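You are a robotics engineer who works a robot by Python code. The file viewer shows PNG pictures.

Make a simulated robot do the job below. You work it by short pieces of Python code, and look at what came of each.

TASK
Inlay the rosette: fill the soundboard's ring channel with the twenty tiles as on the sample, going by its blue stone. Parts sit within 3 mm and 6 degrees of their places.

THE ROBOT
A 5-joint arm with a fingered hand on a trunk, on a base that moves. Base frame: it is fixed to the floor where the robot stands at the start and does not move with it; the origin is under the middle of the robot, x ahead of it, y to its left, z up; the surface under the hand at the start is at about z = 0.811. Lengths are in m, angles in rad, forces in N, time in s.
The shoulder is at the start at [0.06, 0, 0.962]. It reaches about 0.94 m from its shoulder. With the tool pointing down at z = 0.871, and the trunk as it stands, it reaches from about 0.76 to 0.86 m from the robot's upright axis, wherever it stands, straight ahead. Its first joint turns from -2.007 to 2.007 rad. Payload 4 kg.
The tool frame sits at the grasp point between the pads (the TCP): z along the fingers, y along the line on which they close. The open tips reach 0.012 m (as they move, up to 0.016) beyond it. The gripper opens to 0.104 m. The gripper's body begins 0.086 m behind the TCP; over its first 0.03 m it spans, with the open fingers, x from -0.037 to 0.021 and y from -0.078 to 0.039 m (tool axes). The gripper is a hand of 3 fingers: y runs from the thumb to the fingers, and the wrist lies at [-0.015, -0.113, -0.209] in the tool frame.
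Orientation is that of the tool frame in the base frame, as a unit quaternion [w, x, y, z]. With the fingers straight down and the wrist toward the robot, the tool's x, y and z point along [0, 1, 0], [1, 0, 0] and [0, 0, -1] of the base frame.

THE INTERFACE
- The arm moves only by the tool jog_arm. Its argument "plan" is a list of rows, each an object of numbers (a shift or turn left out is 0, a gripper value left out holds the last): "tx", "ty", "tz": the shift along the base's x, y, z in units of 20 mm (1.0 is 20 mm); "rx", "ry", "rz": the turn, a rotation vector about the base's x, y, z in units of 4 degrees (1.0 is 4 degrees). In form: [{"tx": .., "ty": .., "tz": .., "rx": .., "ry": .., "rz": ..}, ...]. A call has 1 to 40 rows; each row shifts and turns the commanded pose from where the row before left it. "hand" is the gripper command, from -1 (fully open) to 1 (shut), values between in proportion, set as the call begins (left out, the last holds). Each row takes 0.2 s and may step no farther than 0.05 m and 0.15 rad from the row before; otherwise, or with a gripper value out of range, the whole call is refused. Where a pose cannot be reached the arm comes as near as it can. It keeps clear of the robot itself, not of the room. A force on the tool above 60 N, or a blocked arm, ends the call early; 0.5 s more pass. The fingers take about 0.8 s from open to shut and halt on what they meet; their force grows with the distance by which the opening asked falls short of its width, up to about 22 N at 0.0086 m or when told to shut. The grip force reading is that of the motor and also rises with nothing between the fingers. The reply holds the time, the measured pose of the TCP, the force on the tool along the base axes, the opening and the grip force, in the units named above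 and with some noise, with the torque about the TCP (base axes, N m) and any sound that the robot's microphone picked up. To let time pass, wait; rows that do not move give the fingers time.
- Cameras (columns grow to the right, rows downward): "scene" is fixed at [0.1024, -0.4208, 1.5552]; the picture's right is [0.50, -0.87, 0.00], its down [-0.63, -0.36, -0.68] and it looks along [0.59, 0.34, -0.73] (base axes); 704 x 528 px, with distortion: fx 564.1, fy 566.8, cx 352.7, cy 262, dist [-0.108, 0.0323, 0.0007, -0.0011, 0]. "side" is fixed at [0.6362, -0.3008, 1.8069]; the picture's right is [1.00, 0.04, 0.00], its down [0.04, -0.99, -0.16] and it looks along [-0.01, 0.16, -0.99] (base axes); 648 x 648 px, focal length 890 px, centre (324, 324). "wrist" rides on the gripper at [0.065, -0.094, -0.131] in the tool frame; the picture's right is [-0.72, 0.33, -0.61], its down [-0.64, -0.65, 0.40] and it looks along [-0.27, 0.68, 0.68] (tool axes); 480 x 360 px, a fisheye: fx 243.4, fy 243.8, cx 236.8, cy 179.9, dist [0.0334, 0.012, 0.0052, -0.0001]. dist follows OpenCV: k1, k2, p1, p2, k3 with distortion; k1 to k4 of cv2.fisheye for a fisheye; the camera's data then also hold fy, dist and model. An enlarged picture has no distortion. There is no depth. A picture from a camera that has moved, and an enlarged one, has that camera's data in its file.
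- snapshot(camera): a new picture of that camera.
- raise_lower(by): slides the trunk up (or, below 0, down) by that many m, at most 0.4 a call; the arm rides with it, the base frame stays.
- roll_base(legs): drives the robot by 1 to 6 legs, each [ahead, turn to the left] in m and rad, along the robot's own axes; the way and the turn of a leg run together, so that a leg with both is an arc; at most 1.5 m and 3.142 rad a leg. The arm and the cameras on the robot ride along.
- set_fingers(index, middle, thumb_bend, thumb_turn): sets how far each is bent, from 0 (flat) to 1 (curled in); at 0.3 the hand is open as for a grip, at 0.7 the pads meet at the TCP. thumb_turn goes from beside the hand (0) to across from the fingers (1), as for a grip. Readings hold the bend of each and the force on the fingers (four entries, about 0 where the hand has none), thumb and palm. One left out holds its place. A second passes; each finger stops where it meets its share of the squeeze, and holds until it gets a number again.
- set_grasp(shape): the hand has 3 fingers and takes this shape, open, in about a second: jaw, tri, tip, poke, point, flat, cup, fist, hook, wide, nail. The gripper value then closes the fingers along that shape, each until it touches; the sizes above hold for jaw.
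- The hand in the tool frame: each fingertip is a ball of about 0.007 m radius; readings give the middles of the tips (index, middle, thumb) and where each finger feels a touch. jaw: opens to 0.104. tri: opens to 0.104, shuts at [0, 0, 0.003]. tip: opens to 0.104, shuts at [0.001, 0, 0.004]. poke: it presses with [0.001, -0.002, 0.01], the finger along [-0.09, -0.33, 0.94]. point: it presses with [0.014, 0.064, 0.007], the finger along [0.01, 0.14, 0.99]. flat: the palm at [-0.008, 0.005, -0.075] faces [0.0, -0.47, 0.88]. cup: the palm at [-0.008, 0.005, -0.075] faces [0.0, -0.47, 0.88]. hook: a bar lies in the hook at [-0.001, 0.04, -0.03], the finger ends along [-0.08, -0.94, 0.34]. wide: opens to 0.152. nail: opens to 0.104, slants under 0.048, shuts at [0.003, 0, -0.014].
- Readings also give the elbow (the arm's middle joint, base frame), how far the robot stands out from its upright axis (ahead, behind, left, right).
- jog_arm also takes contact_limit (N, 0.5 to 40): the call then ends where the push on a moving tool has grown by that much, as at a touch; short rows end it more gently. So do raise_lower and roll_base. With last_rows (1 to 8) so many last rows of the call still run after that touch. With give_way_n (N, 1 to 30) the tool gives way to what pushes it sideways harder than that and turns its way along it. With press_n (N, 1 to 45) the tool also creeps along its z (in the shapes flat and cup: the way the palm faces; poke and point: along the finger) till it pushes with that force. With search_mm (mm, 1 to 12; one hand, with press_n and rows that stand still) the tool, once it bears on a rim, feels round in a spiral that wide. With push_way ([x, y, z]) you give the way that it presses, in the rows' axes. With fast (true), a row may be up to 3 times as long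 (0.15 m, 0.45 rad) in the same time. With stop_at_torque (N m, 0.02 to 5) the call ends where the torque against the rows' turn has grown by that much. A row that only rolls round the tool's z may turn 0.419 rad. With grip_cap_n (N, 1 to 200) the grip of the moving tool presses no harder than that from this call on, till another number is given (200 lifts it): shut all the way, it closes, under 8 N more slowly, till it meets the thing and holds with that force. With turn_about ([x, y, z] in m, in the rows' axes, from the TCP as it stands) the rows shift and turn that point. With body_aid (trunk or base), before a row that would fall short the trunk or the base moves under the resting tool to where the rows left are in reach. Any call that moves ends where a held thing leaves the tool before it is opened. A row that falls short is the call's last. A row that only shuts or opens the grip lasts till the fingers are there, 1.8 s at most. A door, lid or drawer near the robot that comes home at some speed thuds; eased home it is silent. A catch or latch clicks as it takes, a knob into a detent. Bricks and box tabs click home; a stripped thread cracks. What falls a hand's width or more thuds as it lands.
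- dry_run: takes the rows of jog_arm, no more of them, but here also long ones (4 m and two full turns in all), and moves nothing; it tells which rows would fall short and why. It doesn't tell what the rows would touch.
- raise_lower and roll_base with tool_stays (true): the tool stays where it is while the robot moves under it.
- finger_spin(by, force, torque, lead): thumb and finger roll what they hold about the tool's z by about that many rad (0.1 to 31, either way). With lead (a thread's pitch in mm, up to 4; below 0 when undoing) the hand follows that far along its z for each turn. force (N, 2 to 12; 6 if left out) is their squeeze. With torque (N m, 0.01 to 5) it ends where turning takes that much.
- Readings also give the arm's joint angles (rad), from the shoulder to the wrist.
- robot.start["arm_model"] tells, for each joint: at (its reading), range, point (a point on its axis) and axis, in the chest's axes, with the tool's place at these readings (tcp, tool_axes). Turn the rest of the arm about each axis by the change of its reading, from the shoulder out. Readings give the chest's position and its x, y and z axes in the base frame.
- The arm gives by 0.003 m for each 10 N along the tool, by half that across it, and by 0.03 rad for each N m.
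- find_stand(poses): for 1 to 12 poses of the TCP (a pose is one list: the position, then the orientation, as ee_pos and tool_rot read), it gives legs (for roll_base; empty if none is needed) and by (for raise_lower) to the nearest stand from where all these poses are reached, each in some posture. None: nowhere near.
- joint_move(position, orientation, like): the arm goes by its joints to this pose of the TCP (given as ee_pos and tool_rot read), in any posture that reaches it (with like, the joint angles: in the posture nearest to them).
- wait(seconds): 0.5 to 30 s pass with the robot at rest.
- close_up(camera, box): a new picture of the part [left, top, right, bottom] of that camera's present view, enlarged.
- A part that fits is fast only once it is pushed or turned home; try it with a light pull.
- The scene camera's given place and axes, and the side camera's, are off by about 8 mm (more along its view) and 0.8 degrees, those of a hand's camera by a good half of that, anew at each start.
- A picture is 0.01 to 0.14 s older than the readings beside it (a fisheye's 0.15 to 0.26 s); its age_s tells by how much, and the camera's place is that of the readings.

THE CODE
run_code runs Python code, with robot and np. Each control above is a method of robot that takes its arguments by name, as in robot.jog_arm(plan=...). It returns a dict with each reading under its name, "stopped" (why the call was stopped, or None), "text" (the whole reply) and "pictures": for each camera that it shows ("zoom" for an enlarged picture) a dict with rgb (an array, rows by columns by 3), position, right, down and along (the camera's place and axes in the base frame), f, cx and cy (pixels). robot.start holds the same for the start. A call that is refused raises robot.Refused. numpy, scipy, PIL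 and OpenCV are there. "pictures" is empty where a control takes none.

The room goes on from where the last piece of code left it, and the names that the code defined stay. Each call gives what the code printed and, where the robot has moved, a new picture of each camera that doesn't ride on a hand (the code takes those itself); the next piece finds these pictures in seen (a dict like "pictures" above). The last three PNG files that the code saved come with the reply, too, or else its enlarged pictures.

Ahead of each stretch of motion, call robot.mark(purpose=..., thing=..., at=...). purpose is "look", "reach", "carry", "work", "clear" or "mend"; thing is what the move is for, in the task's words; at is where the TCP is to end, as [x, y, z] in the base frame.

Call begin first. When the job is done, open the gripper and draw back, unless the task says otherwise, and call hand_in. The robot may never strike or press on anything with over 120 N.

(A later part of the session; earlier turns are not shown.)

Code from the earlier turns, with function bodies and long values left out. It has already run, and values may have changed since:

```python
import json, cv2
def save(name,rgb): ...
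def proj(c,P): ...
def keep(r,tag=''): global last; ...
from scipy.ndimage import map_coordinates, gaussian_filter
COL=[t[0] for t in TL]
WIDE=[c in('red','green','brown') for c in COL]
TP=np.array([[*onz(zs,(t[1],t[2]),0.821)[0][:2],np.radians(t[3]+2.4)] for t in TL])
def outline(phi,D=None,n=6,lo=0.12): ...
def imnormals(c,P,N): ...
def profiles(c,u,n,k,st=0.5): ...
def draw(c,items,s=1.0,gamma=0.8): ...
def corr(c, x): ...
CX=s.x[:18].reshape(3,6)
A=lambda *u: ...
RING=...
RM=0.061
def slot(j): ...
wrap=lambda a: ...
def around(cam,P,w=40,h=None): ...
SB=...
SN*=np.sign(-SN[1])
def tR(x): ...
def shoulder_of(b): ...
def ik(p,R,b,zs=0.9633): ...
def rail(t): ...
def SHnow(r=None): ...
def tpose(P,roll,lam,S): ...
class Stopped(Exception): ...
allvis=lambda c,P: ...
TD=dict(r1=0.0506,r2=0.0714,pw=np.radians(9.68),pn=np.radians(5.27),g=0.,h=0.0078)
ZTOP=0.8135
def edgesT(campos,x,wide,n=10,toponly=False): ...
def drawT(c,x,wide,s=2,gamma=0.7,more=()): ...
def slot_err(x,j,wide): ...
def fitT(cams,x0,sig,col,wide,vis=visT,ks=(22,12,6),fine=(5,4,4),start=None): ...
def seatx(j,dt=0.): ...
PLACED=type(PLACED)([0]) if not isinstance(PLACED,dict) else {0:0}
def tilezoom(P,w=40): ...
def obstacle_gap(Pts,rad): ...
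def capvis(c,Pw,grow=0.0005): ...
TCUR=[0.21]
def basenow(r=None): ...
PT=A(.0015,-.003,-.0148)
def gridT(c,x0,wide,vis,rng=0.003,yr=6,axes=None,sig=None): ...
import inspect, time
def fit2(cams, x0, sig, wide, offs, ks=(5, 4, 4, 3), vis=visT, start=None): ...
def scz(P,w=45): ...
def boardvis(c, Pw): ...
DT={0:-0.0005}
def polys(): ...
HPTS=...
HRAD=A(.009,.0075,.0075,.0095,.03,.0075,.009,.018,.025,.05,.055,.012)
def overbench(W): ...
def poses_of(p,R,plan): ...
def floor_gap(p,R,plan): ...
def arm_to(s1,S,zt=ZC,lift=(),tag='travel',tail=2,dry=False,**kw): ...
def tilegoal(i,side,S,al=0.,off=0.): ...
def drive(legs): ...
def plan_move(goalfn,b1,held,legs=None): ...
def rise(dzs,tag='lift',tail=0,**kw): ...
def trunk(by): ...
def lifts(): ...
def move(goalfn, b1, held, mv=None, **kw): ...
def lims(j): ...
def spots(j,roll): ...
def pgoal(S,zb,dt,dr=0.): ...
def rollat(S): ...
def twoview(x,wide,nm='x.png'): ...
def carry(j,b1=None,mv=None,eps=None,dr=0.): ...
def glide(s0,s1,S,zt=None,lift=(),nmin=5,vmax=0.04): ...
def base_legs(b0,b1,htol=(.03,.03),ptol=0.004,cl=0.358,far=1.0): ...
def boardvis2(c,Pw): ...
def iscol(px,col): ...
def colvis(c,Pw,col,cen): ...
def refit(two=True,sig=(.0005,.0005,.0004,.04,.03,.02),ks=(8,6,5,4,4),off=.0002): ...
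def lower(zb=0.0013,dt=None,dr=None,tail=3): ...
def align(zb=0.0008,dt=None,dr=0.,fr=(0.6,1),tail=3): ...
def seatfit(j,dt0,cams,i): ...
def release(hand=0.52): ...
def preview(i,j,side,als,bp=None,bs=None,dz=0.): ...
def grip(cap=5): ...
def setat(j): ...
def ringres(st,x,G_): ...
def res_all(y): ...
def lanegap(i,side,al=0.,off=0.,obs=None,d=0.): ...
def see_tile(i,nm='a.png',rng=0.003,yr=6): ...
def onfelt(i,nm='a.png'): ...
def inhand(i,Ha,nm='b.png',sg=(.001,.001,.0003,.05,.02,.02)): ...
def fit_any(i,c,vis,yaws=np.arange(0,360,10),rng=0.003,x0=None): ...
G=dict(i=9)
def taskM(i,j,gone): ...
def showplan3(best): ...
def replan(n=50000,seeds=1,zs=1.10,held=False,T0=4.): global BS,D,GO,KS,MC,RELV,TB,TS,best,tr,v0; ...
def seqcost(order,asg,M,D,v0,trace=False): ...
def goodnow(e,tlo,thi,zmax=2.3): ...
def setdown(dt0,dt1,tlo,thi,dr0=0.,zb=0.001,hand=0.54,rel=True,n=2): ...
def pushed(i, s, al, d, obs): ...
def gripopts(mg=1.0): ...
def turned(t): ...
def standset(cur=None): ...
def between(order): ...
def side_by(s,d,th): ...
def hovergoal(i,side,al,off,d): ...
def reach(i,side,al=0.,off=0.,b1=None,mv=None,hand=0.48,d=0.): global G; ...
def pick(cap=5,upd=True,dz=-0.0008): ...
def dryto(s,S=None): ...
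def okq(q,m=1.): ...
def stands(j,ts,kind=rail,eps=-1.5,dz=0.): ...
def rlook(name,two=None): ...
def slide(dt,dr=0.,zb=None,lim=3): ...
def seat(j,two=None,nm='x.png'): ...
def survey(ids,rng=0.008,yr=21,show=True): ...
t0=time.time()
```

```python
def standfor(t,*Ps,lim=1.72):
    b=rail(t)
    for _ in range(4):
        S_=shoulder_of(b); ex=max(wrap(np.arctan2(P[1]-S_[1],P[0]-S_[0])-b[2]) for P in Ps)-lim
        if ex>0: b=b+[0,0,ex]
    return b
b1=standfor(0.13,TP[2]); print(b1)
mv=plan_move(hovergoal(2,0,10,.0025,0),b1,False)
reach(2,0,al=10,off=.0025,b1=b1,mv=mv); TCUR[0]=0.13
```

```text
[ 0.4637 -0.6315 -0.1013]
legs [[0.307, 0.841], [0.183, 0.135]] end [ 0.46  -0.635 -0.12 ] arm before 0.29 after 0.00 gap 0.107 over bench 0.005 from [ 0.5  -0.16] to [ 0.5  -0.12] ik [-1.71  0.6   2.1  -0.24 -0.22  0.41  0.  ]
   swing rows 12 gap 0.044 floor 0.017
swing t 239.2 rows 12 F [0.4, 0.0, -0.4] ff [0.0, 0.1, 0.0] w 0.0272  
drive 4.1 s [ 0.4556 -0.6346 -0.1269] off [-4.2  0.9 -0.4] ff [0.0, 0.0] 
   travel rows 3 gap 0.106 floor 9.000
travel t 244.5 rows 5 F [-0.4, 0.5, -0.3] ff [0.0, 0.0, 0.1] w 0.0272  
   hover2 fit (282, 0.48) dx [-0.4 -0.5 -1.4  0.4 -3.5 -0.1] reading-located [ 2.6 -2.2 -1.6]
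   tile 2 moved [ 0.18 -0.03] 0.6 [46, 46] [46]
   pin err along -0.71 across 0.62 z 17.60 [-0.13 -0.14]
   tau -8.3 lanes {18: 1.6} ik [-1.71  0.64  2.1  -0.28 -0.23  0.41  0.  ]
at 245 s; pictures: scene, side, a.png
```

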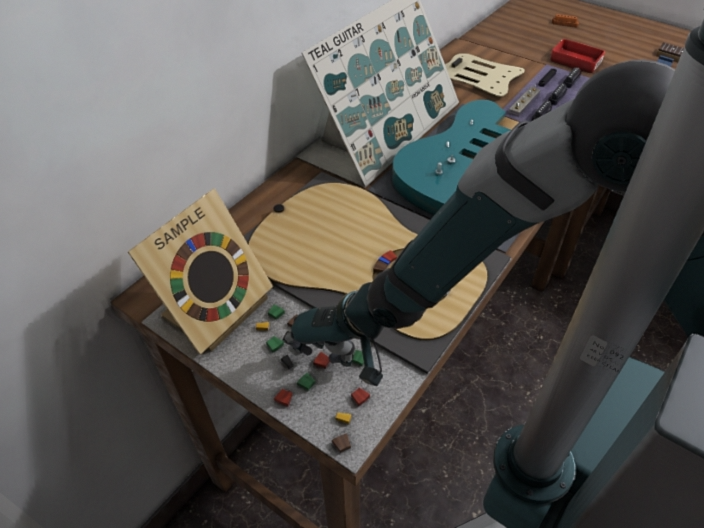

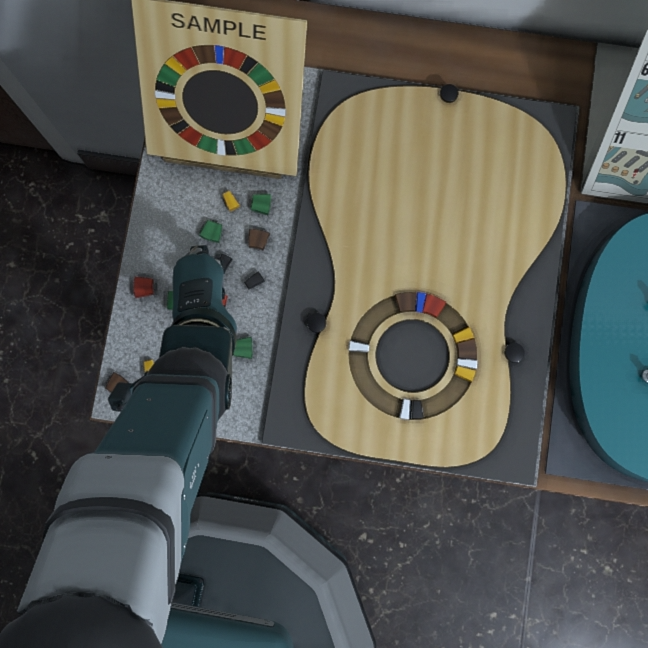

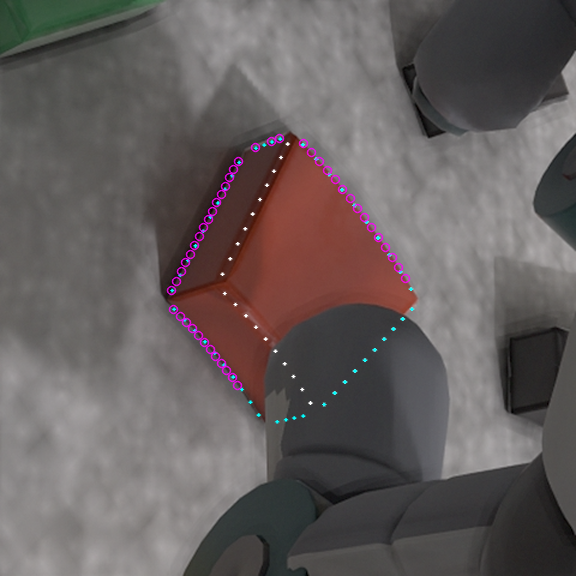

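```python
def ringsurvey(js=None,nm='r.png',s=1.5):
    c=corr(around('side',A(RING['x'],RING['y'],RING['z']),72),CX[0]); im=None; out=[]; more=[]
    for j in sorted(PLACED) if js is None else js:
        i=PLACED[j]; best_=None; boardvis.skip=j
        for d in DT[j]+np.arange(-3,3.1,1.)/1000:
            x=fitT([c],seatx(j,d),np.array((.001,.001,.00005,.04,.002,.002)),COL[i],WIDE[i],vis=lambda c_,P:boardvis2(c_,P)&capvis(c_,P,.002),ks=(),fine=(4,3.5,3.5))
            P,N=outline(TD['pw'] if WIDE[i] else TD['pn'],TD,12,lo=.1); Pw=x[:3]+np.c_[P,0*P[:,0]]@tR(x).T; u,n=imnormals(c,Pw,np.c_[N,0*N[:,0]]@tR(x).T); s_,pr,ok=profiles(c,u,n,2.5)
            ref=np.median(profiles(c,u-5*n,n,.5)[1].reshape(-1,3),0); sc=(np.linalg.norm(pr[:,-1]-ref,axis=1).clip(0,.15)-np.linalg.norm(pr[:,0]-ref,axis=1).clip(0,.15)).mean()
            if best_ is None or sc>best_[0]: best_=(sc,x)
        x=best_[1]; e=slot_err(x,j,WIDE[i]); out.append('%d:%+.1f/%+.1f/%+.0f'%(j,e['tan'],e['rad'],e['yaw'])); DT[j]=e['tan']/1000
        more.append((x[:3]+edgesT(c['position'],x,WIDE[i],n=6,toponly=True)[0]@tR(x).T,(255,255,255)))
    boardvis.skip=None; print('tan/rad/yaw',*out); save(nm,draw(c,more,s,.7))
ringsurvey()
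setat(18); pick()
```

```text
tan/rad/yaw 0:-1.5/+0.1/+0 3:+0.9/-0.1/-1 4:+2.2/+0.0/-1 5:-1.6/-0.0/-0 9:+4.0/+0.2/-1 19:+1.0/-0.2/-2
   step [  0.65   0.76 -17.79] [0.82 0.22]
down t 245.7 rows 4 F [0.2, 0.4, -0.5] ff [0.1, 0.1, 0.1] w 0.0272  
press t 246.6 rows 3 F [-0.3, 0.0, 1.7] ff [1.6, 0.1, 0.3] w 0.028  
   mot 0.0 I [1.9, 19.3, -14.7] T [1.7, -22.3, -15.8] touch [[6.3, 15.8, -7.6], None, None]
   down2 fit (196, 0.43) dx [-1.   0.1  1.   0.6 -3.8 -1.6] reading-located [ 0.8 -0.7 -0.6]
   pin err along 1.16 across -0.45 z -1.38 [-0.24  0.05]
shut t 247.9 rows 3 F [-0.2, -0.6, 3.9] ff [5.1, 0.0, 6.1] w 0.0181  
   mot 4.9 I [3.1, 14.8, -13.6] T [2.2, -16.8, -15.3] touch [[3.6, 9.8, -12.6], None, [1.0, -12.7, -9.9]]
   shut2 fit (202, 0.53) dx [-1.3  0.3  1.3  0.2 -3.8 -1.2] reading-located [ 0.7 -0.9 -0.1]
   on felt ([-1.33, -1.91, -16.49], [1.9, 8.2, 6.5]) [41, 41, 41, 41] [44]
lift t 249.3 rows 6 F [-0.2, 0.1, 0.2] ff [2.5, 0.0, 2.5] w 0.018  
   mot 2.9 I [3.0, 14.4, -13.0] T [1.8, -18.4, -16.4] touch [[2.6, 10.1, -14.1], None, [1.4, -11.4, -13.9]]
   lift2 fit (285, 0.44) dx [-2.2 -0.4  1.9  0.8 -2.6  0.2] reading-located [ 2.2 -1.7 -1.3]
   held ([-1.4, -2.45, -15.84], [2.9, 7.2, 5.6]) [45, 45] [46]
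at 249 s; pictures: scene, side, r.png, y.png
```

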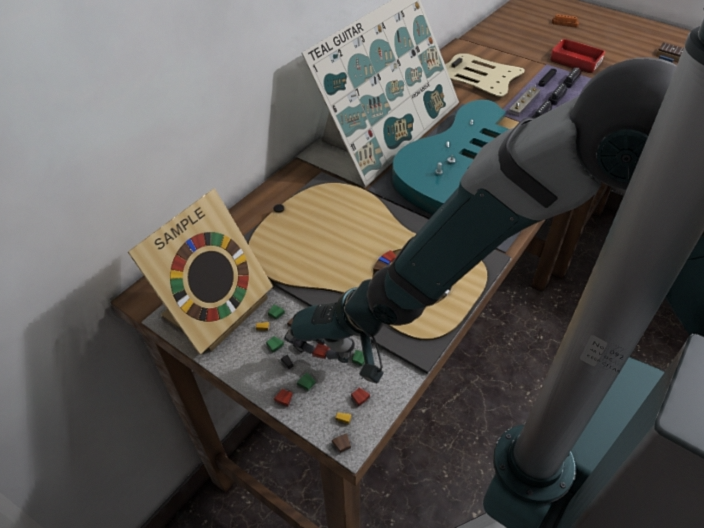

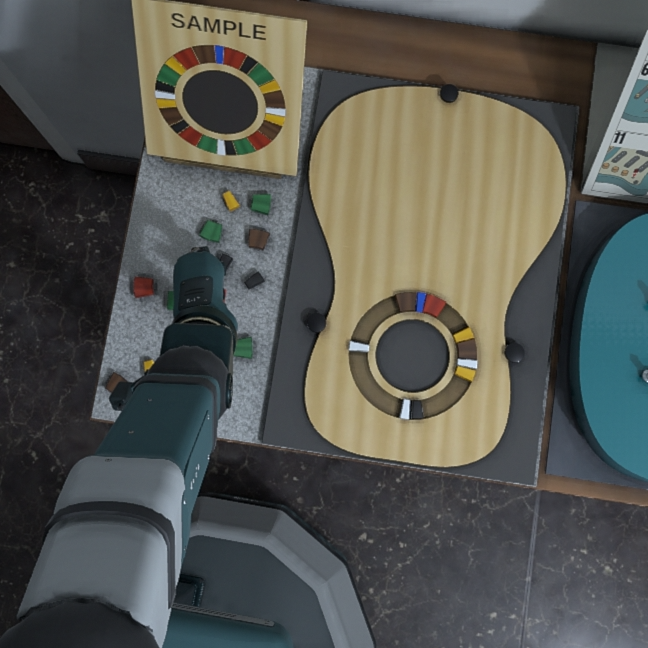

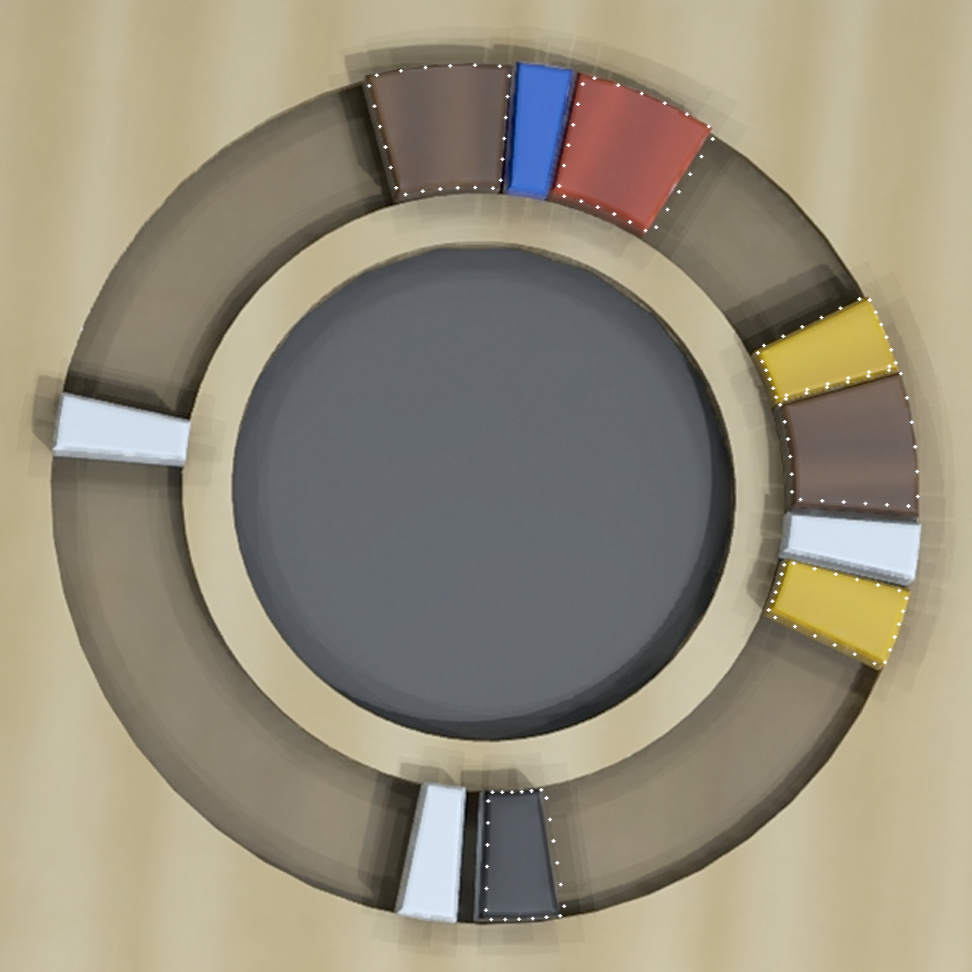

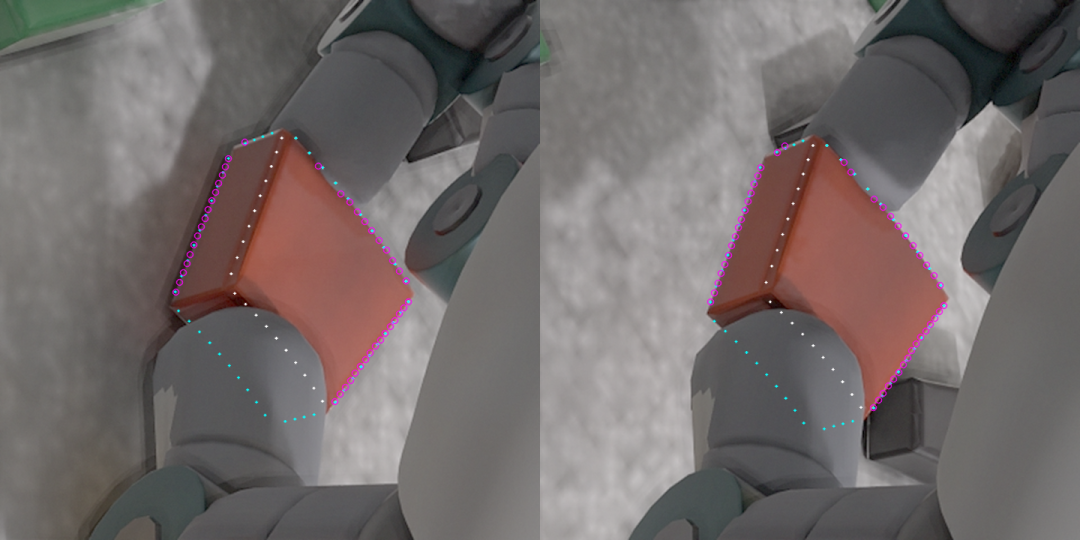

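```python
DT.update({0:-.0005,3:.0005,4:.0005,5:-.0009,9:.003,19:.0013})
def ringsurvey(js=None,nm='r.png',s=1.5,rng=2.0,upd=True):
    c=corr(around('side',A(RING['x'],RING['y'],RING['z']),72),CX[0]); out=[]; more=[]
    im=np.log(c['rgb'].astype(np.float32)+15); gx=gaussian_filter(im,(.8,.8,0),order=(0,1,0)); gy=gaussian_filter(im,(.8,.8,0),order=(1,0,0))
    for j in sorted(PLACED) if js is None else js:
        i=PLACED[j]; a=TD['pw'] if WIDE[i] else TD['pn']; sc=[]; ds=DT[j]+np.arange(-rng,rng+.01,.1)/1000; rr=np.linspace(.053,.069,12); boardvis.skip=j
        for d in ds:
            th=slot(j)[2]+d/RM; t_=0
            for sg in (1,-1):
                e=A(np.cos(th+sg*a),np.sin(th+sg*a),0); N=sg*A(-e[1],e[0],0); P=A(RING['x'],RING['y'],RING['z']+.005)+rr[:,None]*e
                if (c['position']-P[6])@N>0:
                    nb=j-sg; hid=(j%5==(0 if sg>0 else 4)) or nb in PLACED; P=P-[0,0,.001 if hid else .0078]
                u,n=imnormals(c,P,np.tile(N,(12,1))); g=np.stack([map_coordinates(gx[...,k],u.T[::-1],order=1)*n[:,0]+map_coordinates(gy[...,k],u.T[::-1],order=1)*n[:,1] for k in range(3)],1); t_+=np.sqrt(np.linalg.norm(g.mean(0)))
            sc.append(t_*(1-.03*((d-DT[j])*1000/rng)**2))
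        d=ds[int(np.argmax(sc))]; out.append('%d:%+.1f'%(j,d*1000)); x=seatx(j,d)
        if upd: DT[j]=d
        more.append((x[:3]+edgesT(c['position'],x,WIDE[i],n=6,toponly=True)[0]@tR(x).T,(255,255,255)))
    boardvis.skip=None; print('tan',*out); save(nm,draw(c,more,s,.7))
ringsurvey(); stands(18,(.42,.48,.54,.6),lambda t:standfor(t,slot(18)))
```

```text
tan 0:-0.5 3:+0.7 4:-0.4 5:-0.9 9:+2.2 19:-0.7
t 0.42 tau -18.4 roll -11.0 ok [-1.72  0.65  2.03 -0.27 -0.49  0.43]
t 0.48 tau -13.4 roll -6.0 ok [-1.72  0.68  1.95 -0.19 -0.36  0.45]
t 0.54 tau -9.1 roll -1.7 ok [-1.71  0.72  1.86 -0.13 -0.25  0.47]
t 0.60 tau -5.2 roll 2.1 ok [-1.7   0.77  1.75 -0.06 -0.14  0.5 ]
at 249 s; pictures: r.png
```

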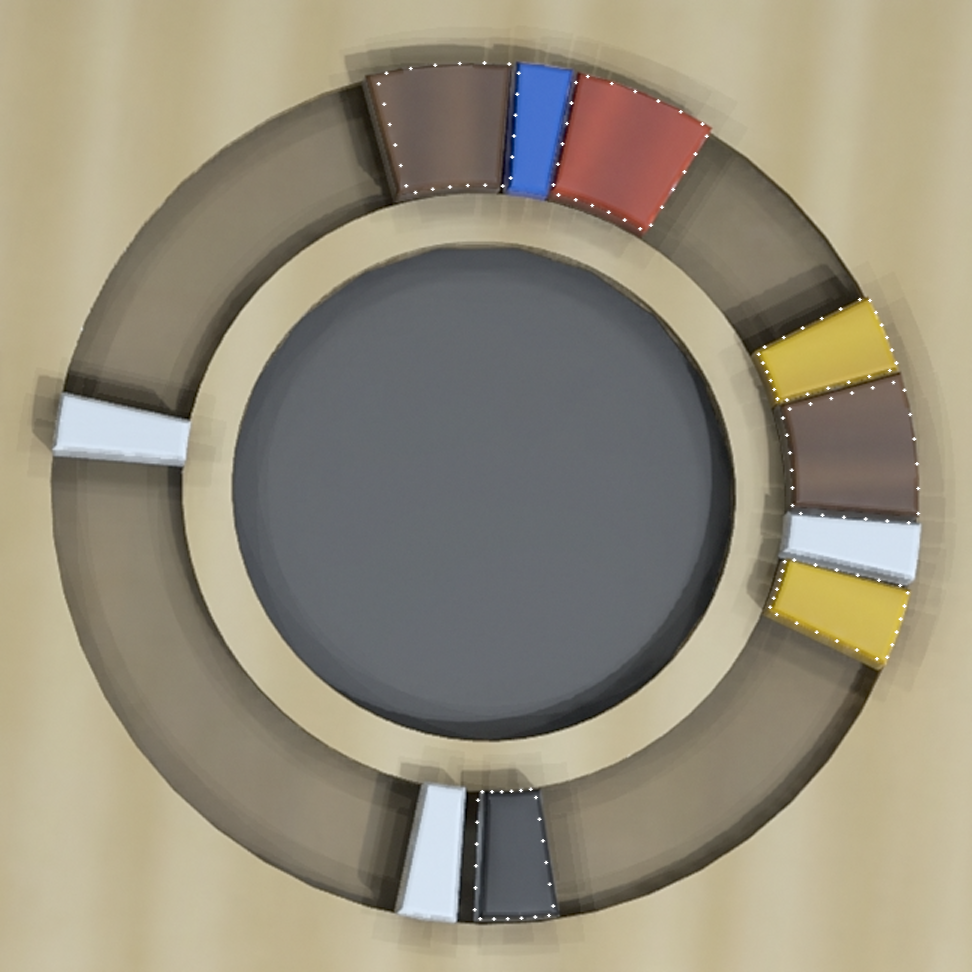

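```python
DT.update({4:.0003,9:.0029,19:.0013,3:.0006})
b1=standfor(.56,slot(18)); G['j']=18; lg=base_legs(basenow(),b1,far=0.42); mv=plan_move(lambda S:pgoal(S,0.009,.002),None,True,legs=lg)
carry(18,b1,mv); TCUR[0]=0.56
```

```text
legs [[0.257, -0.07], [0.18, 0.448]] end [ 0.888 -0.671  0.252] arm before 0.00 after 0.07 gap 0.081 over bench 0.119 from [ 0.5  -0.11] to [ 0.74 -0.17] ik [-1.74  0.71  1.85 -0.1  -0.25  0.48  0.  ]
lift t 250.4 rows 4 F [0.0, 0.7, -0.2] ff [2.5, 0.0, 2.5] w 0.018  
drive 3.4 s [ 0.8866 -0.6719  0.2476] off [-1.  -1.  -0.2] ff [2.5, 2.4] 
   travel rows 5 gap 0.105 floor 0.009
travel t 255.2 rows 7 F [0.1, -0.3, -0.4] ff [2.5, 0.0, 2.5] w 0.018  
   mot 3.2 I [3.0, 14.4, -13.0] T [1.8, -18.4, -16.4] touch [[3.0, 9.4, -13.9], None, [0.8, -10.5, -13.3]]
   hover18 fit (173, 0.26) dx [ 1.2  0.8  1.6  1.5 -3.1  1.5] reading-located [ 1.5 -2.1 -0.6]
   held ([-1.41, -2.55, -15.9], [1.9, 7.1, 5.6]) {'inl': 90, 'n': [46, 53], 'off': [[0.07, 0.14]], 'bias': [-0.7, -0.0], 'sd': [0.08, 0.19, 0.17, 0.36, 0.47, 0.56]}
    {'rad': 0.58, 'tan': 3.45, 'yaw': -1.5, 'roll': -1.8, 'pitch': -0.1, 'z': [10.0, 10.1, 10.6, 10.8]}
   spots [   2.08   -0.63 9000.  ] ik [-1.73  0.73  1.84 -0.11 -0.22  0.48  0.  ]
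at 255 s; pictures: scene, side, x.png
```

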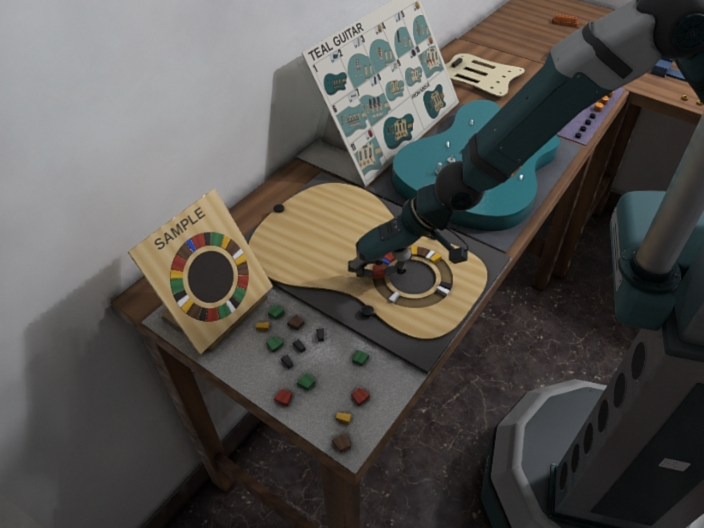

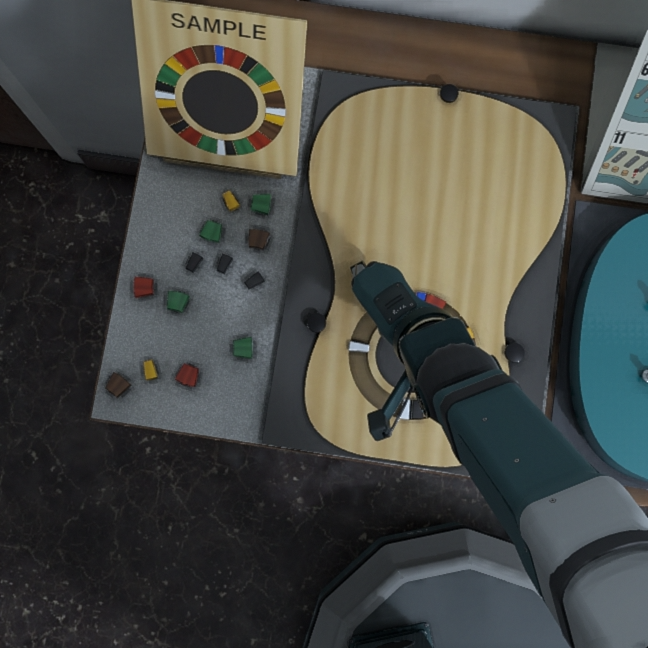

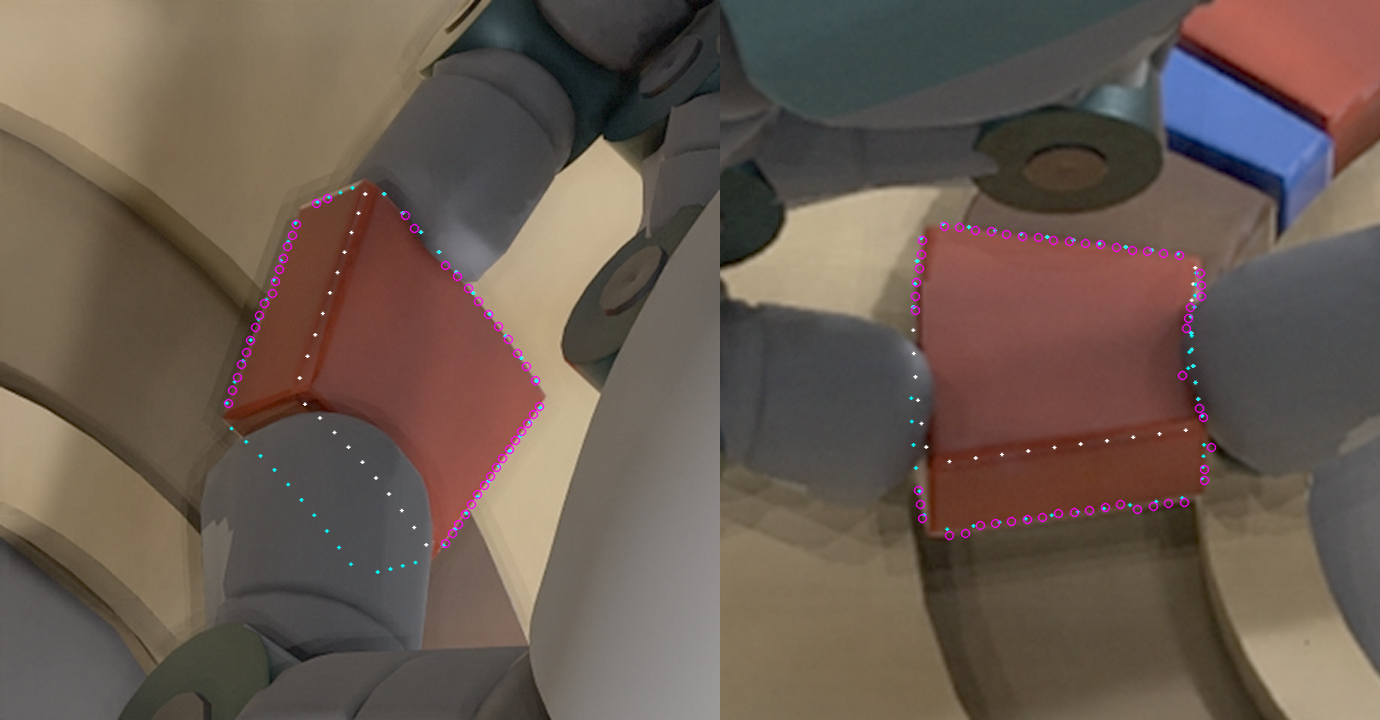

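```python
def put(dt0,dt1,tlo,thi,dr0=0.,zb=0.001,hand=0.54,rel=True,n=2,fmax=2.8):
    e=lower(zb=zb,dt=dt0/1000,dr=dr0/1000)
    for k in range(n+1):
        f=last.get('mean force') or last['wrist_force']
        if fit2.info['inl']<0.6*sum(fit2.info['n']) or fit2.info['inl']<22 or np.linalg.norm(f)>fmax: raise Stopped('look first: force %s'%f)
        if goodnow(e,tlo,thi): break
        if k==n: raise Stopped('not aligned')
        e=slide(dt1/1000) if abs(e['tan']-dt1)>1.2 else align(zb=min(0.0009,max(.0005,min(e['z'])/1000)),dt=(dt1 if not tlo<=e['tan']<=thi else e['tan'])/1000)
    im=cv2.imread('x.png')[...,::-1]; save('w.png',cv2.resize(im,None,fx=.6,fy=.6,interpolation=cv2.INTER_AREA))
    if rel: release(hand)
put(2.3,-0.5,-1.2,0.4)
```

```text
step [ 1.26  0.04 -8.94] [0.64 0.08]
lower t 256.6 rows 6 F [-0.6, 0.1, 1.7] ff [4.1, 0.0, 2.6] w 0.018  
   mot 2.8 I [2.8, 15.1, -14.0] T [1.8, -18.4, -16.4] touch [[3.8, 10.3, -11.7], None, [1.5, -11.6, -13.2]]
   low18 fit (153, 0.29) dx [-1.4 -1.5  2.2  1.3 -3.   0.8] reading-located [ 2.  -1.3 -1.2]
   held ([-1.4, -2.7, -15.86], [1.2, 6.4, 4.7]) {'inl': 92, 'n': [46, 56], 'off': [[0.02, 0.13]], 'bias': [-0.4, 0.1], 'sd': [0.08, 0.19, 0.17, 0.33, 0.48, 0.52]}
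    {'rad': 0.25, 'tan': 2.5, 'yaw': 0.9, 'roll': -2.9, 'pitch': -1.0, 'z': [0.5, 0.4, 1.3, 1.8]}
slide t 257.8 rows 5 F [-1.0, -1.0, 2.9] ff [6.0, 0.0, 8.3] w 0.0168  
   mot 5.5 I [2.8, 15.1, -14.0] T [3.0, -17.1, -14.6] touch [[2.6, 10.0, -12.2], None, [2.6, -13.3, -10.7]]
   mean force [-0.88, -0.63, 3.15]
   sl18 fit (161, 0.27) dx [-0.1 -0.6  3.6  1.  -2.4 -0.8] reading-located [ 2.5 -0.7 -0.5]
   held ([-1.17, -2.7, -15.81], [-0.1, 6.6, 6.2]) {'inl': 91, 'n': [43, 54], 'off': [[-0.01, 0.09]], 'bias': [-0.1, 0.5], 'sd': [0.08, 0.19, 0.18, 0.34, 0.49, 0.56]}
    {'rad': -0.52, 'tan': -0.05, 'yaw': -1.5, 'roll': -0.3, 'pitch': -1.7, 'z': [0.7, 0.1, 0.2, 0.8]}
Traceback (most recent call last):
  File "code228", line 12, in <module>
    put(2.3,-0.5,-1.2,0.4)
    ~~~^^^^^^^^^^^^^^^^^^^
  File "code228", line 6, in put
    if fit2.info['inl']<0.6*sum(fit2.info['n']) or fit2.info['inl']<22 or np.linalg.norm(f)>fmax: raise Stopped('look first: force %s'%f)
                                                                                                  ^^^^^^^^^^^^^^^^^^^^^^^^^^^^^^^^^^^^^^^
Stopped: look first: force [-0.88, -0.63, 3.15]
at 258 s; pictures: scene, side, x.png
```

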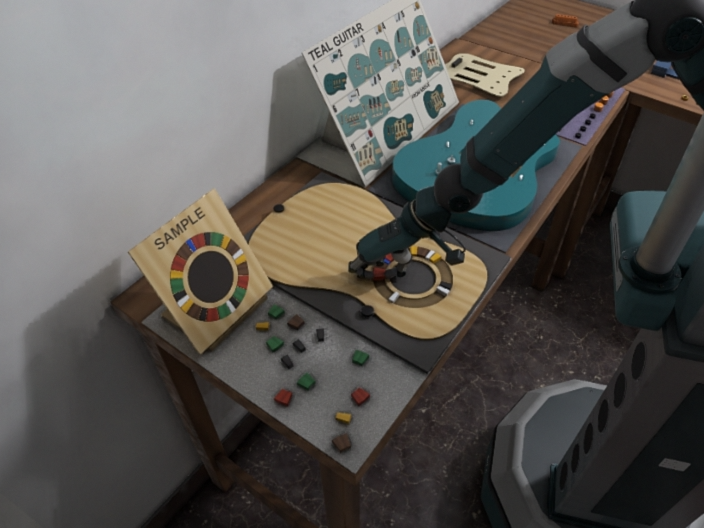

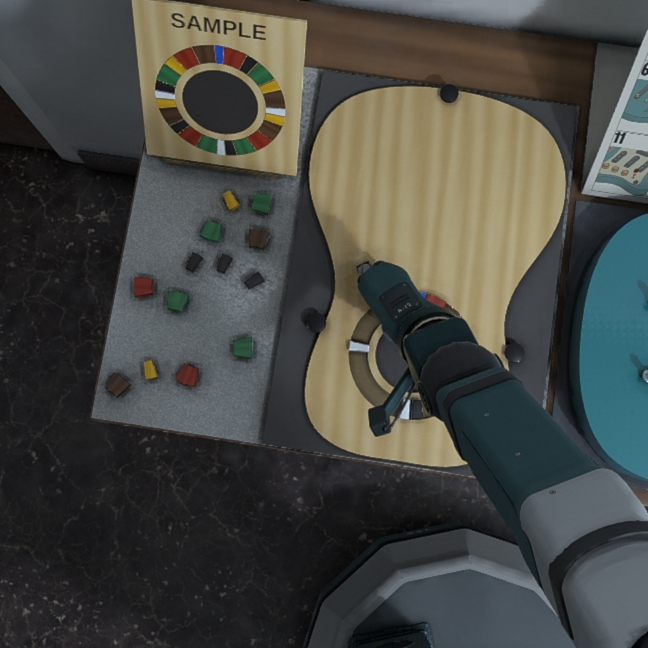

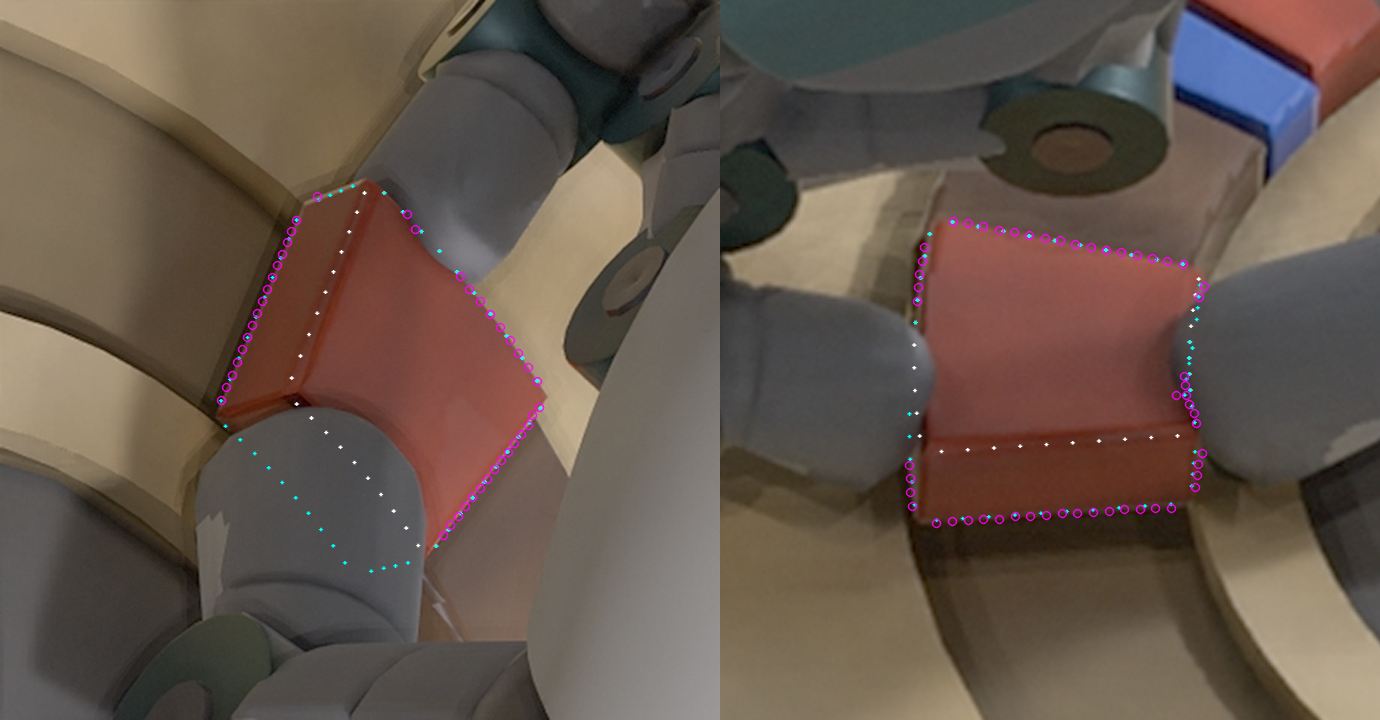

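```python
e=align(zb=0.0009,dt=-0.0002,dr=0.0,fr=(1,))
if goodnow(e,-1.2,0.6): release(0.54)
```

```text
step [-0.17  0.39  0.99] [1.6  0.41]
align t 258.7 rows 4 F [-0.5, -0.7, 2.1] ff [5.6, 0.0, 6.6] w 0.0168  
   mot 5.4 I [2.8, 15.1, -14.0] T [3.0, -17.1, -14.6] touch [[2.5, 10.4, -12.1], None, [1.5, -12.0, -11.6]]
   mean force [0.1, -0.39, 1.17]
   al18 fit (157, 0.31) dx [ 0.3 -0.4  2.5  0.6 -2.9 -0. ] reading-located [ 3.1 -0.4 -0.2]
   held ([-0.77, -2.63, -16.24], [0.7, 5.8, 6.4]) {'inl': 85, 'n': [44, 54], 'off': [[0.21, 0.06]], 'bias': [-0.6, -0.2], 'sd': [0.08, 0.19, 0.17, 0.37, 0.49, 0.59]}
    {'rad': -0.12, 'tan': 0.22, 'yaw': -0.8, 'roll': -1.9, 'pitch': -1.5, 'z': [0.9, 0.5, 1.1, 1.8]}
open t 259.9 rows 3 F [-0.1, -0.5, 0.7] ff [0.1, 0.0, 0.2] w 0.024  
   mot 0.0 I [3.0, 18.0, -14.0] T [2.0, -20.6, -14.4] touch -
   open18 fit (157, 0.26) dx [ 0.1 -0.3  2.3  0.8 -2.8  0.1] reading-located [ 3.  -0.7 -0.2]
   seated? {'rad': -0.29, 'tan': 0.94, 'yaw': -0.1, 'roll': -0.3, 'pitch': 1.0, 'z': [-3.0, -2.6, -2.5, -2.9]} {'inl': 84, 'n': [38, 56], 'off': [[0.02, 0.19]], 'bias': [0.2, 0.6], 'sd': [0.09, 0.23, 0.21, 0.31, 0.49, 0.5]}
at 260 s; pictures: scene, side, x.png
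```

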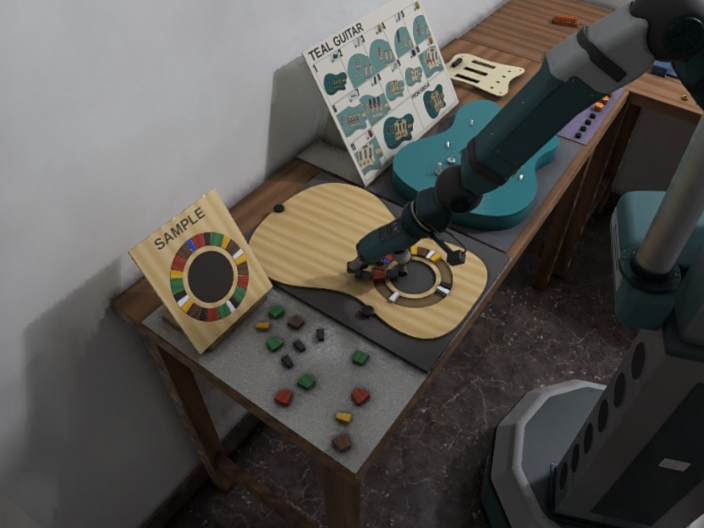

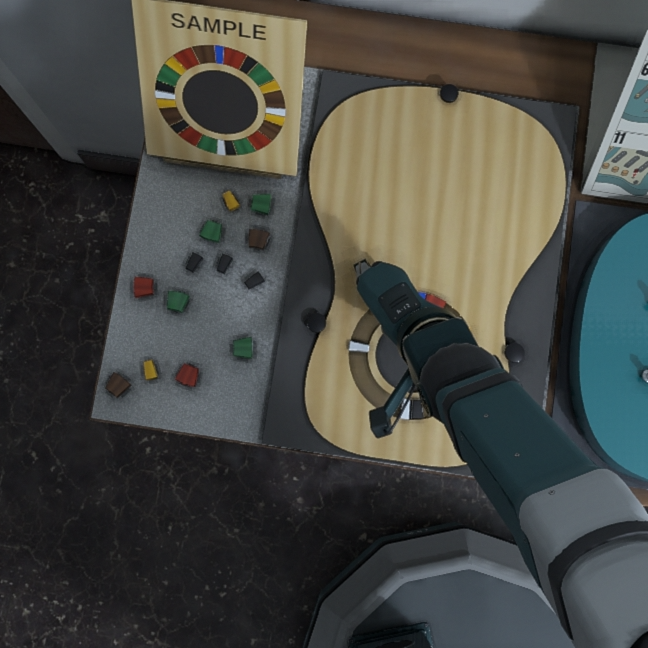

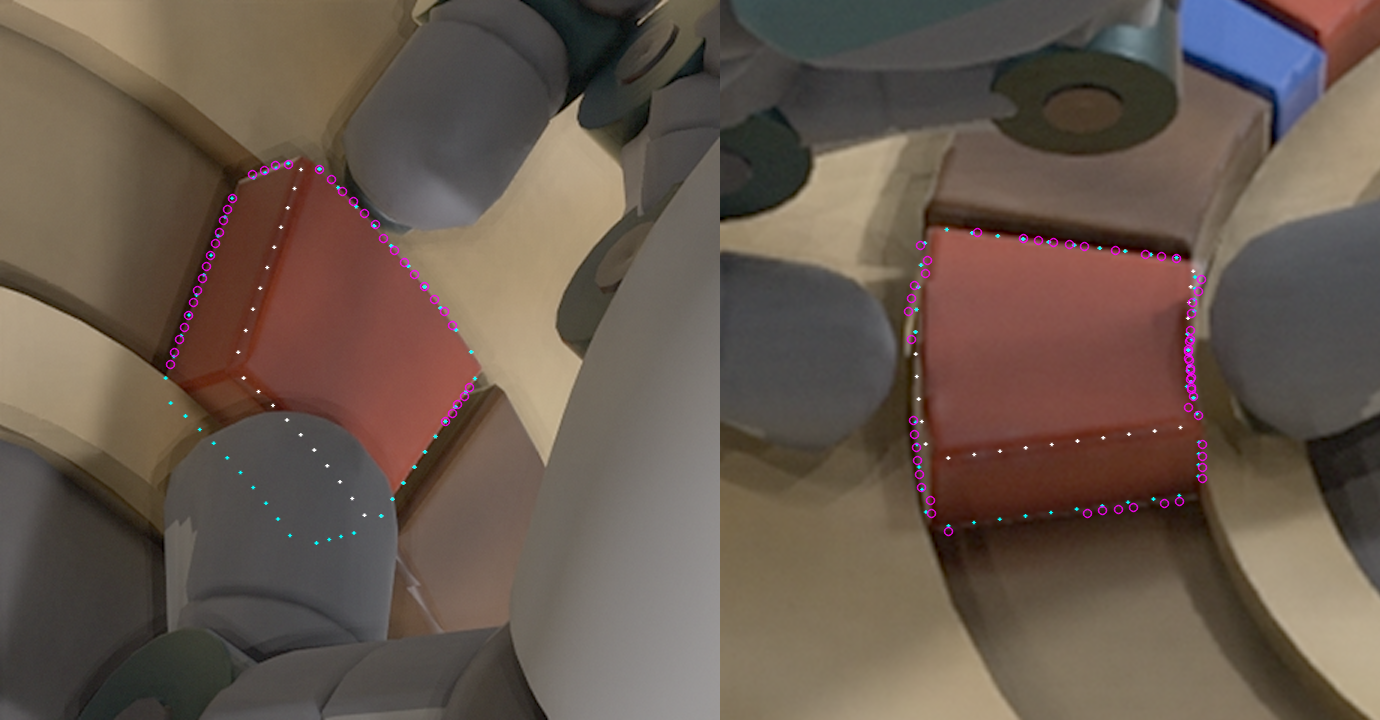

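```python
DT[19]=0.0002
survey([18,17,19,12],rng=.003,yr=9)
t0=time.time(); replan(n=70000,seeds=2); print(time.time()-t0)
```

```text
tile 18 moved [0.9 0.2] 1.3 64 [64]
tile 17 moved [-1.1  1.8] -0.1 59 [63]
tile 19 moved [-0.2  0.2] -0.2 56 [63]
tile 12 moved [-0.  -0.1] 0.2 64 [64]
[139.9, 140.7, 140.7]
cost 139.9 moves 12 dist 8.84
 tile 12 yellow slot 14 s1 al  -5 off  0.0 sw  -8  t  0.56C tau    4   -> t -0.48  tau   10  
 tile  7 green  slot  8 s0 al  20 off  0.0 sw   0  t -0.48  tau   -4   -> t  0.45  tau  -10Fz
 tile 18 black  slot  1 s0 al   5 off  0.0 sw   0  t  0.06  tau    6   -> t  0.06  tau    1  
 tile  5 green  slot 10 s1 al  15 off  0.0 sw   0  t  0.06  tau   -5   -> t  0.06  tau  -15  
 tile 14 yellow slot 17 s0 al   0 off  0.0 sw   0  t  0.06  tau  -10F  -> t  0.60T tau  -12  
 tile 17 black  slot 15 s1 al  10 off  0.0 sw   0  t  0.00  tau    7Fz -> t -0.75  tau    5  
 tile  4 green  slot  2 s0 al  10 off  0.0 sw   0  t -0.75  tau    2 z -> t -0.18  tau   -3  
 tile 11 brown  slot 13 s1 al   0 off  0.0 sw   0  t -0.18  tau    9F  -> t -0.18  tau   16  
 tile 19 black  slot 12 s0 al   5 off  0.0 sw   0  t -0.18  tau   11   -> t -0.06  tau   14F 
 tile  3 red    slot 11 s1 al   0 off  0.0 sw   0  t -0.06  tau   -3   -> t -0.06  tau   -3  
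 tile  6 green  slot 16 s0 al   5 off  0.0 sw   0  t -0.06  tau   -8   -> t  0.84T tau  -13  
 tile  8 brown  slot  6 s0 al   0 off  0.0 sw   0  t  0.24  tau   11   -> t -0.75  tau   18  
 tile  1 red    slot  7 s1 al   0 off  0.0 sw   0  t -0.75  tau   -6   -> t  0.66T tau   -7  
98.52086973190308
at 260 s; pictures: a.png
```

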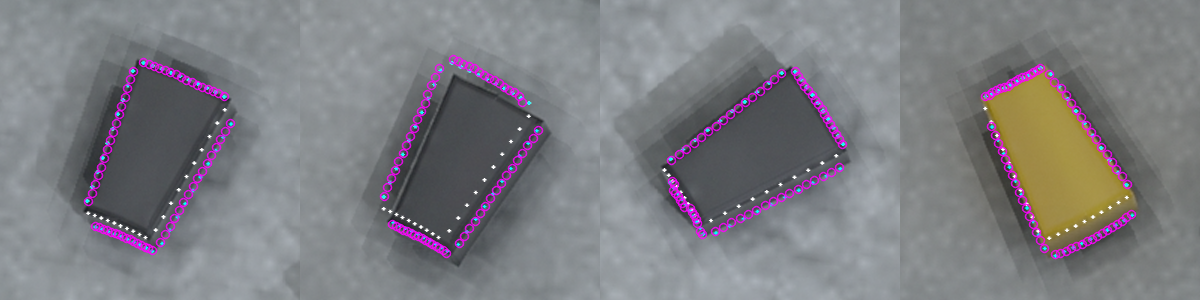

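```python
TP[17]=[0.4737,-0.073,np.radians(64.99)]
S=SHnow()
for al in (0,-5,-10):
    sG,tau=tilegoal(12,1,S,np.radians(al)); p_,R_=tpose(*sG,S)
    for d in (0,-.004,-.008,-.012): print(al,d,'tau %.1f gap %.3f'%(np.degrees(tau),obstacle_gap(p_+HPTS@R_.T,HRAD)),{k:round(g,1) for k,g in lanegap(12,1,np.radians(al),0,None,d).items() if g<5},pushed(12,1,np.radians(al),d,polys()) if d else '')
print(ik(p_,R_,basenow(),S[2]).round(2), SB, SN)
z=scz(A(.5,.03,.83),70); save('a.png',cv2.resize(z['rgb'],None,fx=1.4,fy=1.4))
```

```text
0 0 tau 0.2 gap -0.001 {8: -7.1, 'smp': 3.3} 
0 -0.004 tau 0.2 gap -0.001 {8: -3.7} ({8: np.float64(0.01)}, set())
0 -0.008 tau 0.2 gap -0.001 {8: -0.2} ({8: np.float64(0.01)}, set())
0 -0.012 tau 0.2 gap -0.001 {5: 2.7, 8: 3.3} ({8: np.float64(0.01)}, set())
-5 0 tau 4.0 gap -0.004 {8: -3.8, 'smp': 1.7} 
-5 -0.004 tau 4.0 gap -0.004 {8: -0.2, 'smp': 3.8} ({8: np.float64(0.006)}, set())
-5 -0.008 tau 4.0 gap -0.004 {5: 4.6, 8: 3.5} ({8: np.float64(0.006)}, set())
-5 -0.012 tau 4.0 gap -0.004 {5: 0.6} ({8: np.float64(0.006)}, set())
-10 0 tau 7.9 gap -0.007 {8: -0.3, 'smp': 0.2} 
-10 -0.004 tau 7.9 gap -0.007 {8: 3.4, 'smp': 2.1} ({8: np.float64(0.002)}, set())
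-10 -0.008 tau 7.9 gap -0.007 {5: 2.4, 'smp': 3.9} ({8: np.float64(0.002)}, set())
-10 -0.012 tau 7.9 gap -0.007 {5: -1.6} ({8: np.float64(0.002)}, set())
[-1.87  1.28  0.77  0.41  0.22  0.67  0.  ] [[0.5877 0.0346 0.8184]
 [0.4129 0.0537 0.818 ]
 [0.5973 0.1383 0.9864]] [-0.0933 -0.8449  0.5267]
at 260 s; pictures: a.png
```

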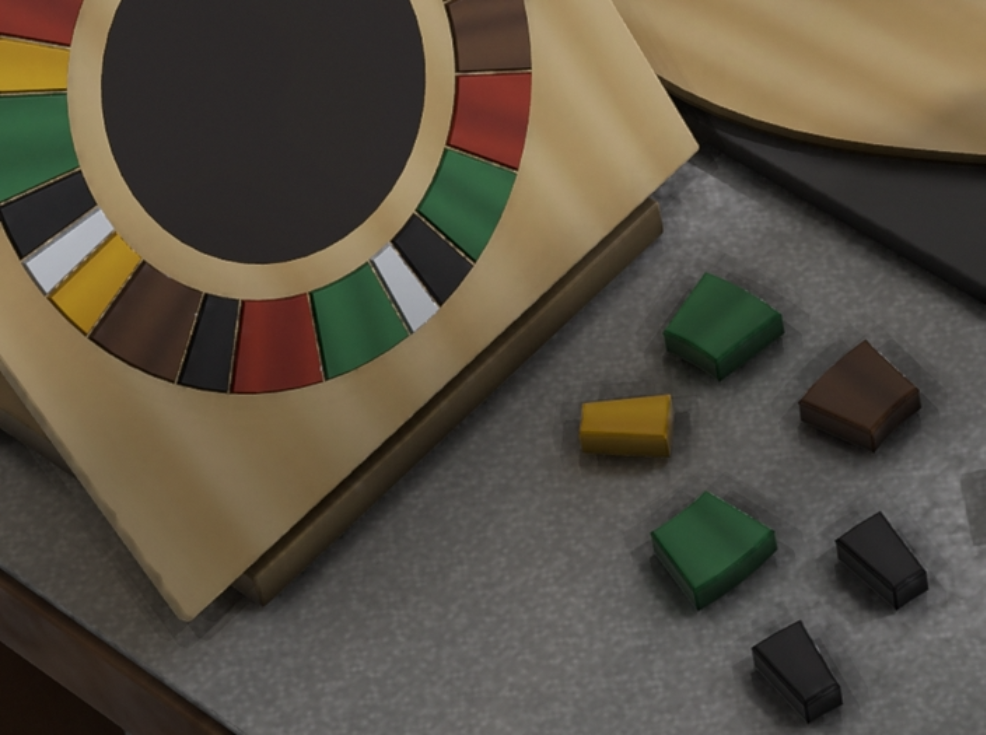

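```python
for al in (2,4,6,8):
    sG,tau=tilegoal(12,1,S,np.radians(al)); p_,R_=tpose(*sG,S); p_=p_-.001*R_[:,1]; X=p_+HPTS@R_.T
    print(al,'tau %.1f'%np.degrees(tau),'gaps',(((X-SB[0])@SN-HRAD)*1000).round(1)[1:5],ik(p_,R_,basenow(),S[2]).round(2))
    for d in (-.012,-.015,-.018): print('    ',d,{k:round(g,1) for k,g in lanegap(12,1,np.radians(al),0,None,d).items() if g<5},pushed(12,1,np.radians(al),d,polys()),{k:round(g,1) for k,g in lanegap(12,1,np.radians(al)).items() if g<5})
```

```text
2 tau -1.4 gaps [10.4  2.4  0.8 14.2] [-1.88  1.3   0.72  0.46 -0.03  0.68  0.  ]
     -0.012 {5: 3.5, 8: 1.8} ({8: np.float64(0.01)}, set()) {8: -8.4, 'smp': 4.0}
     -0.015 {5: 0.5, 8: 4.3} ({8: np.float64(0.01)}, set()) {8: -8.4, 'smp': 4.0}
     -0.018 {5: -2.5} ({8: np.float64(0.01)}, set()) {8: -8.4, 'smp': 4.0}
4 tau -2.9 gaps [10.9  3.1  2.1 16. ] [-1.88  1.3   0.71  0.46 -0.08  0.68  0.  ]
     -0.012 {5: 4.2, 8: 0.3} ({8: np.float64(0.012)}, set()) {8: -9.7, 'smp': 4.8}
     -0.015 {5: 1.2, 8: 2.8} ({8: np.float64(0.012)}, set()) {8: -9.7, 'smp': 4.8}
     -0.018 {5: -1.8} ({8: np.float64(0.012)}, set()) {8: -9.7, 'smp': 4.8}
6 tau -4.4 gaps [11.4  3.9  3.4 17.9] [-1.89  1.3   0.71  0.46 -0.12  0.68  0.  ]
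     -0.012 {5: 4.9, 8: -1.2} ({8: np.float64(0.014)}, set()) {8: -9.3}
     -0.015 {5: 2.0, 8: 1.2} ({8: np.float64(0.014)}, set()) {8: -9.3}
     -0.018 {5: -1.0, 8: 3.7} ({8: np.float64(0.014)}, set()) {8: -9.3}
8 tau -5.9 gaps [11.9  4.7  4.9 19.9] [-1.89  1.3   0.71  0.45 -0.16  0.68  0.  ]
     -0.012 {8: -2.6} ({8: np.float64(0.016)}, set()) {8: -8.2}
     -0.015 {5: 2.7, 8: -0.3} ({8: np.float64(0.016)}, set()) {8: -8.2}
     -0.018 {5: -0.1, 8: 2.1} ({8: np.float64(0.016)}, set()) {8: -8.2}
at 260 s; pictures: none, as the robot has not moved
```

```python
PT[1]=-0.002
reach(12,1,al=5,d=-.0147,hand=0.51)
```

```text
travel rows 10 gap 0.021 floor 0.016
travel t 262.6 rows 12 F [0.3, 0.4, -0.8] ff [0.0, 0.1, 0.1] w 0.0259  
   hover12 fit (255, 0.38) dx [ 1.   1.9  2.9  2.  -2.5 -0.9] reading-located [ 2.6 -1.6 -1.1]
   tile 12 moved [-0.1  -0.11] -0.6 [15, 15] [15]
   pin err along 0.38 across 15.24 z 18.73 [0.19 0.04]
   tau -3.6 lanes {5: 1.9, 8: 1.8} ik [-1.89  1.3   0.71  0.46 -0.1   0.68  0.  ]
at 263 s; pictures: scene, side, a.png
```

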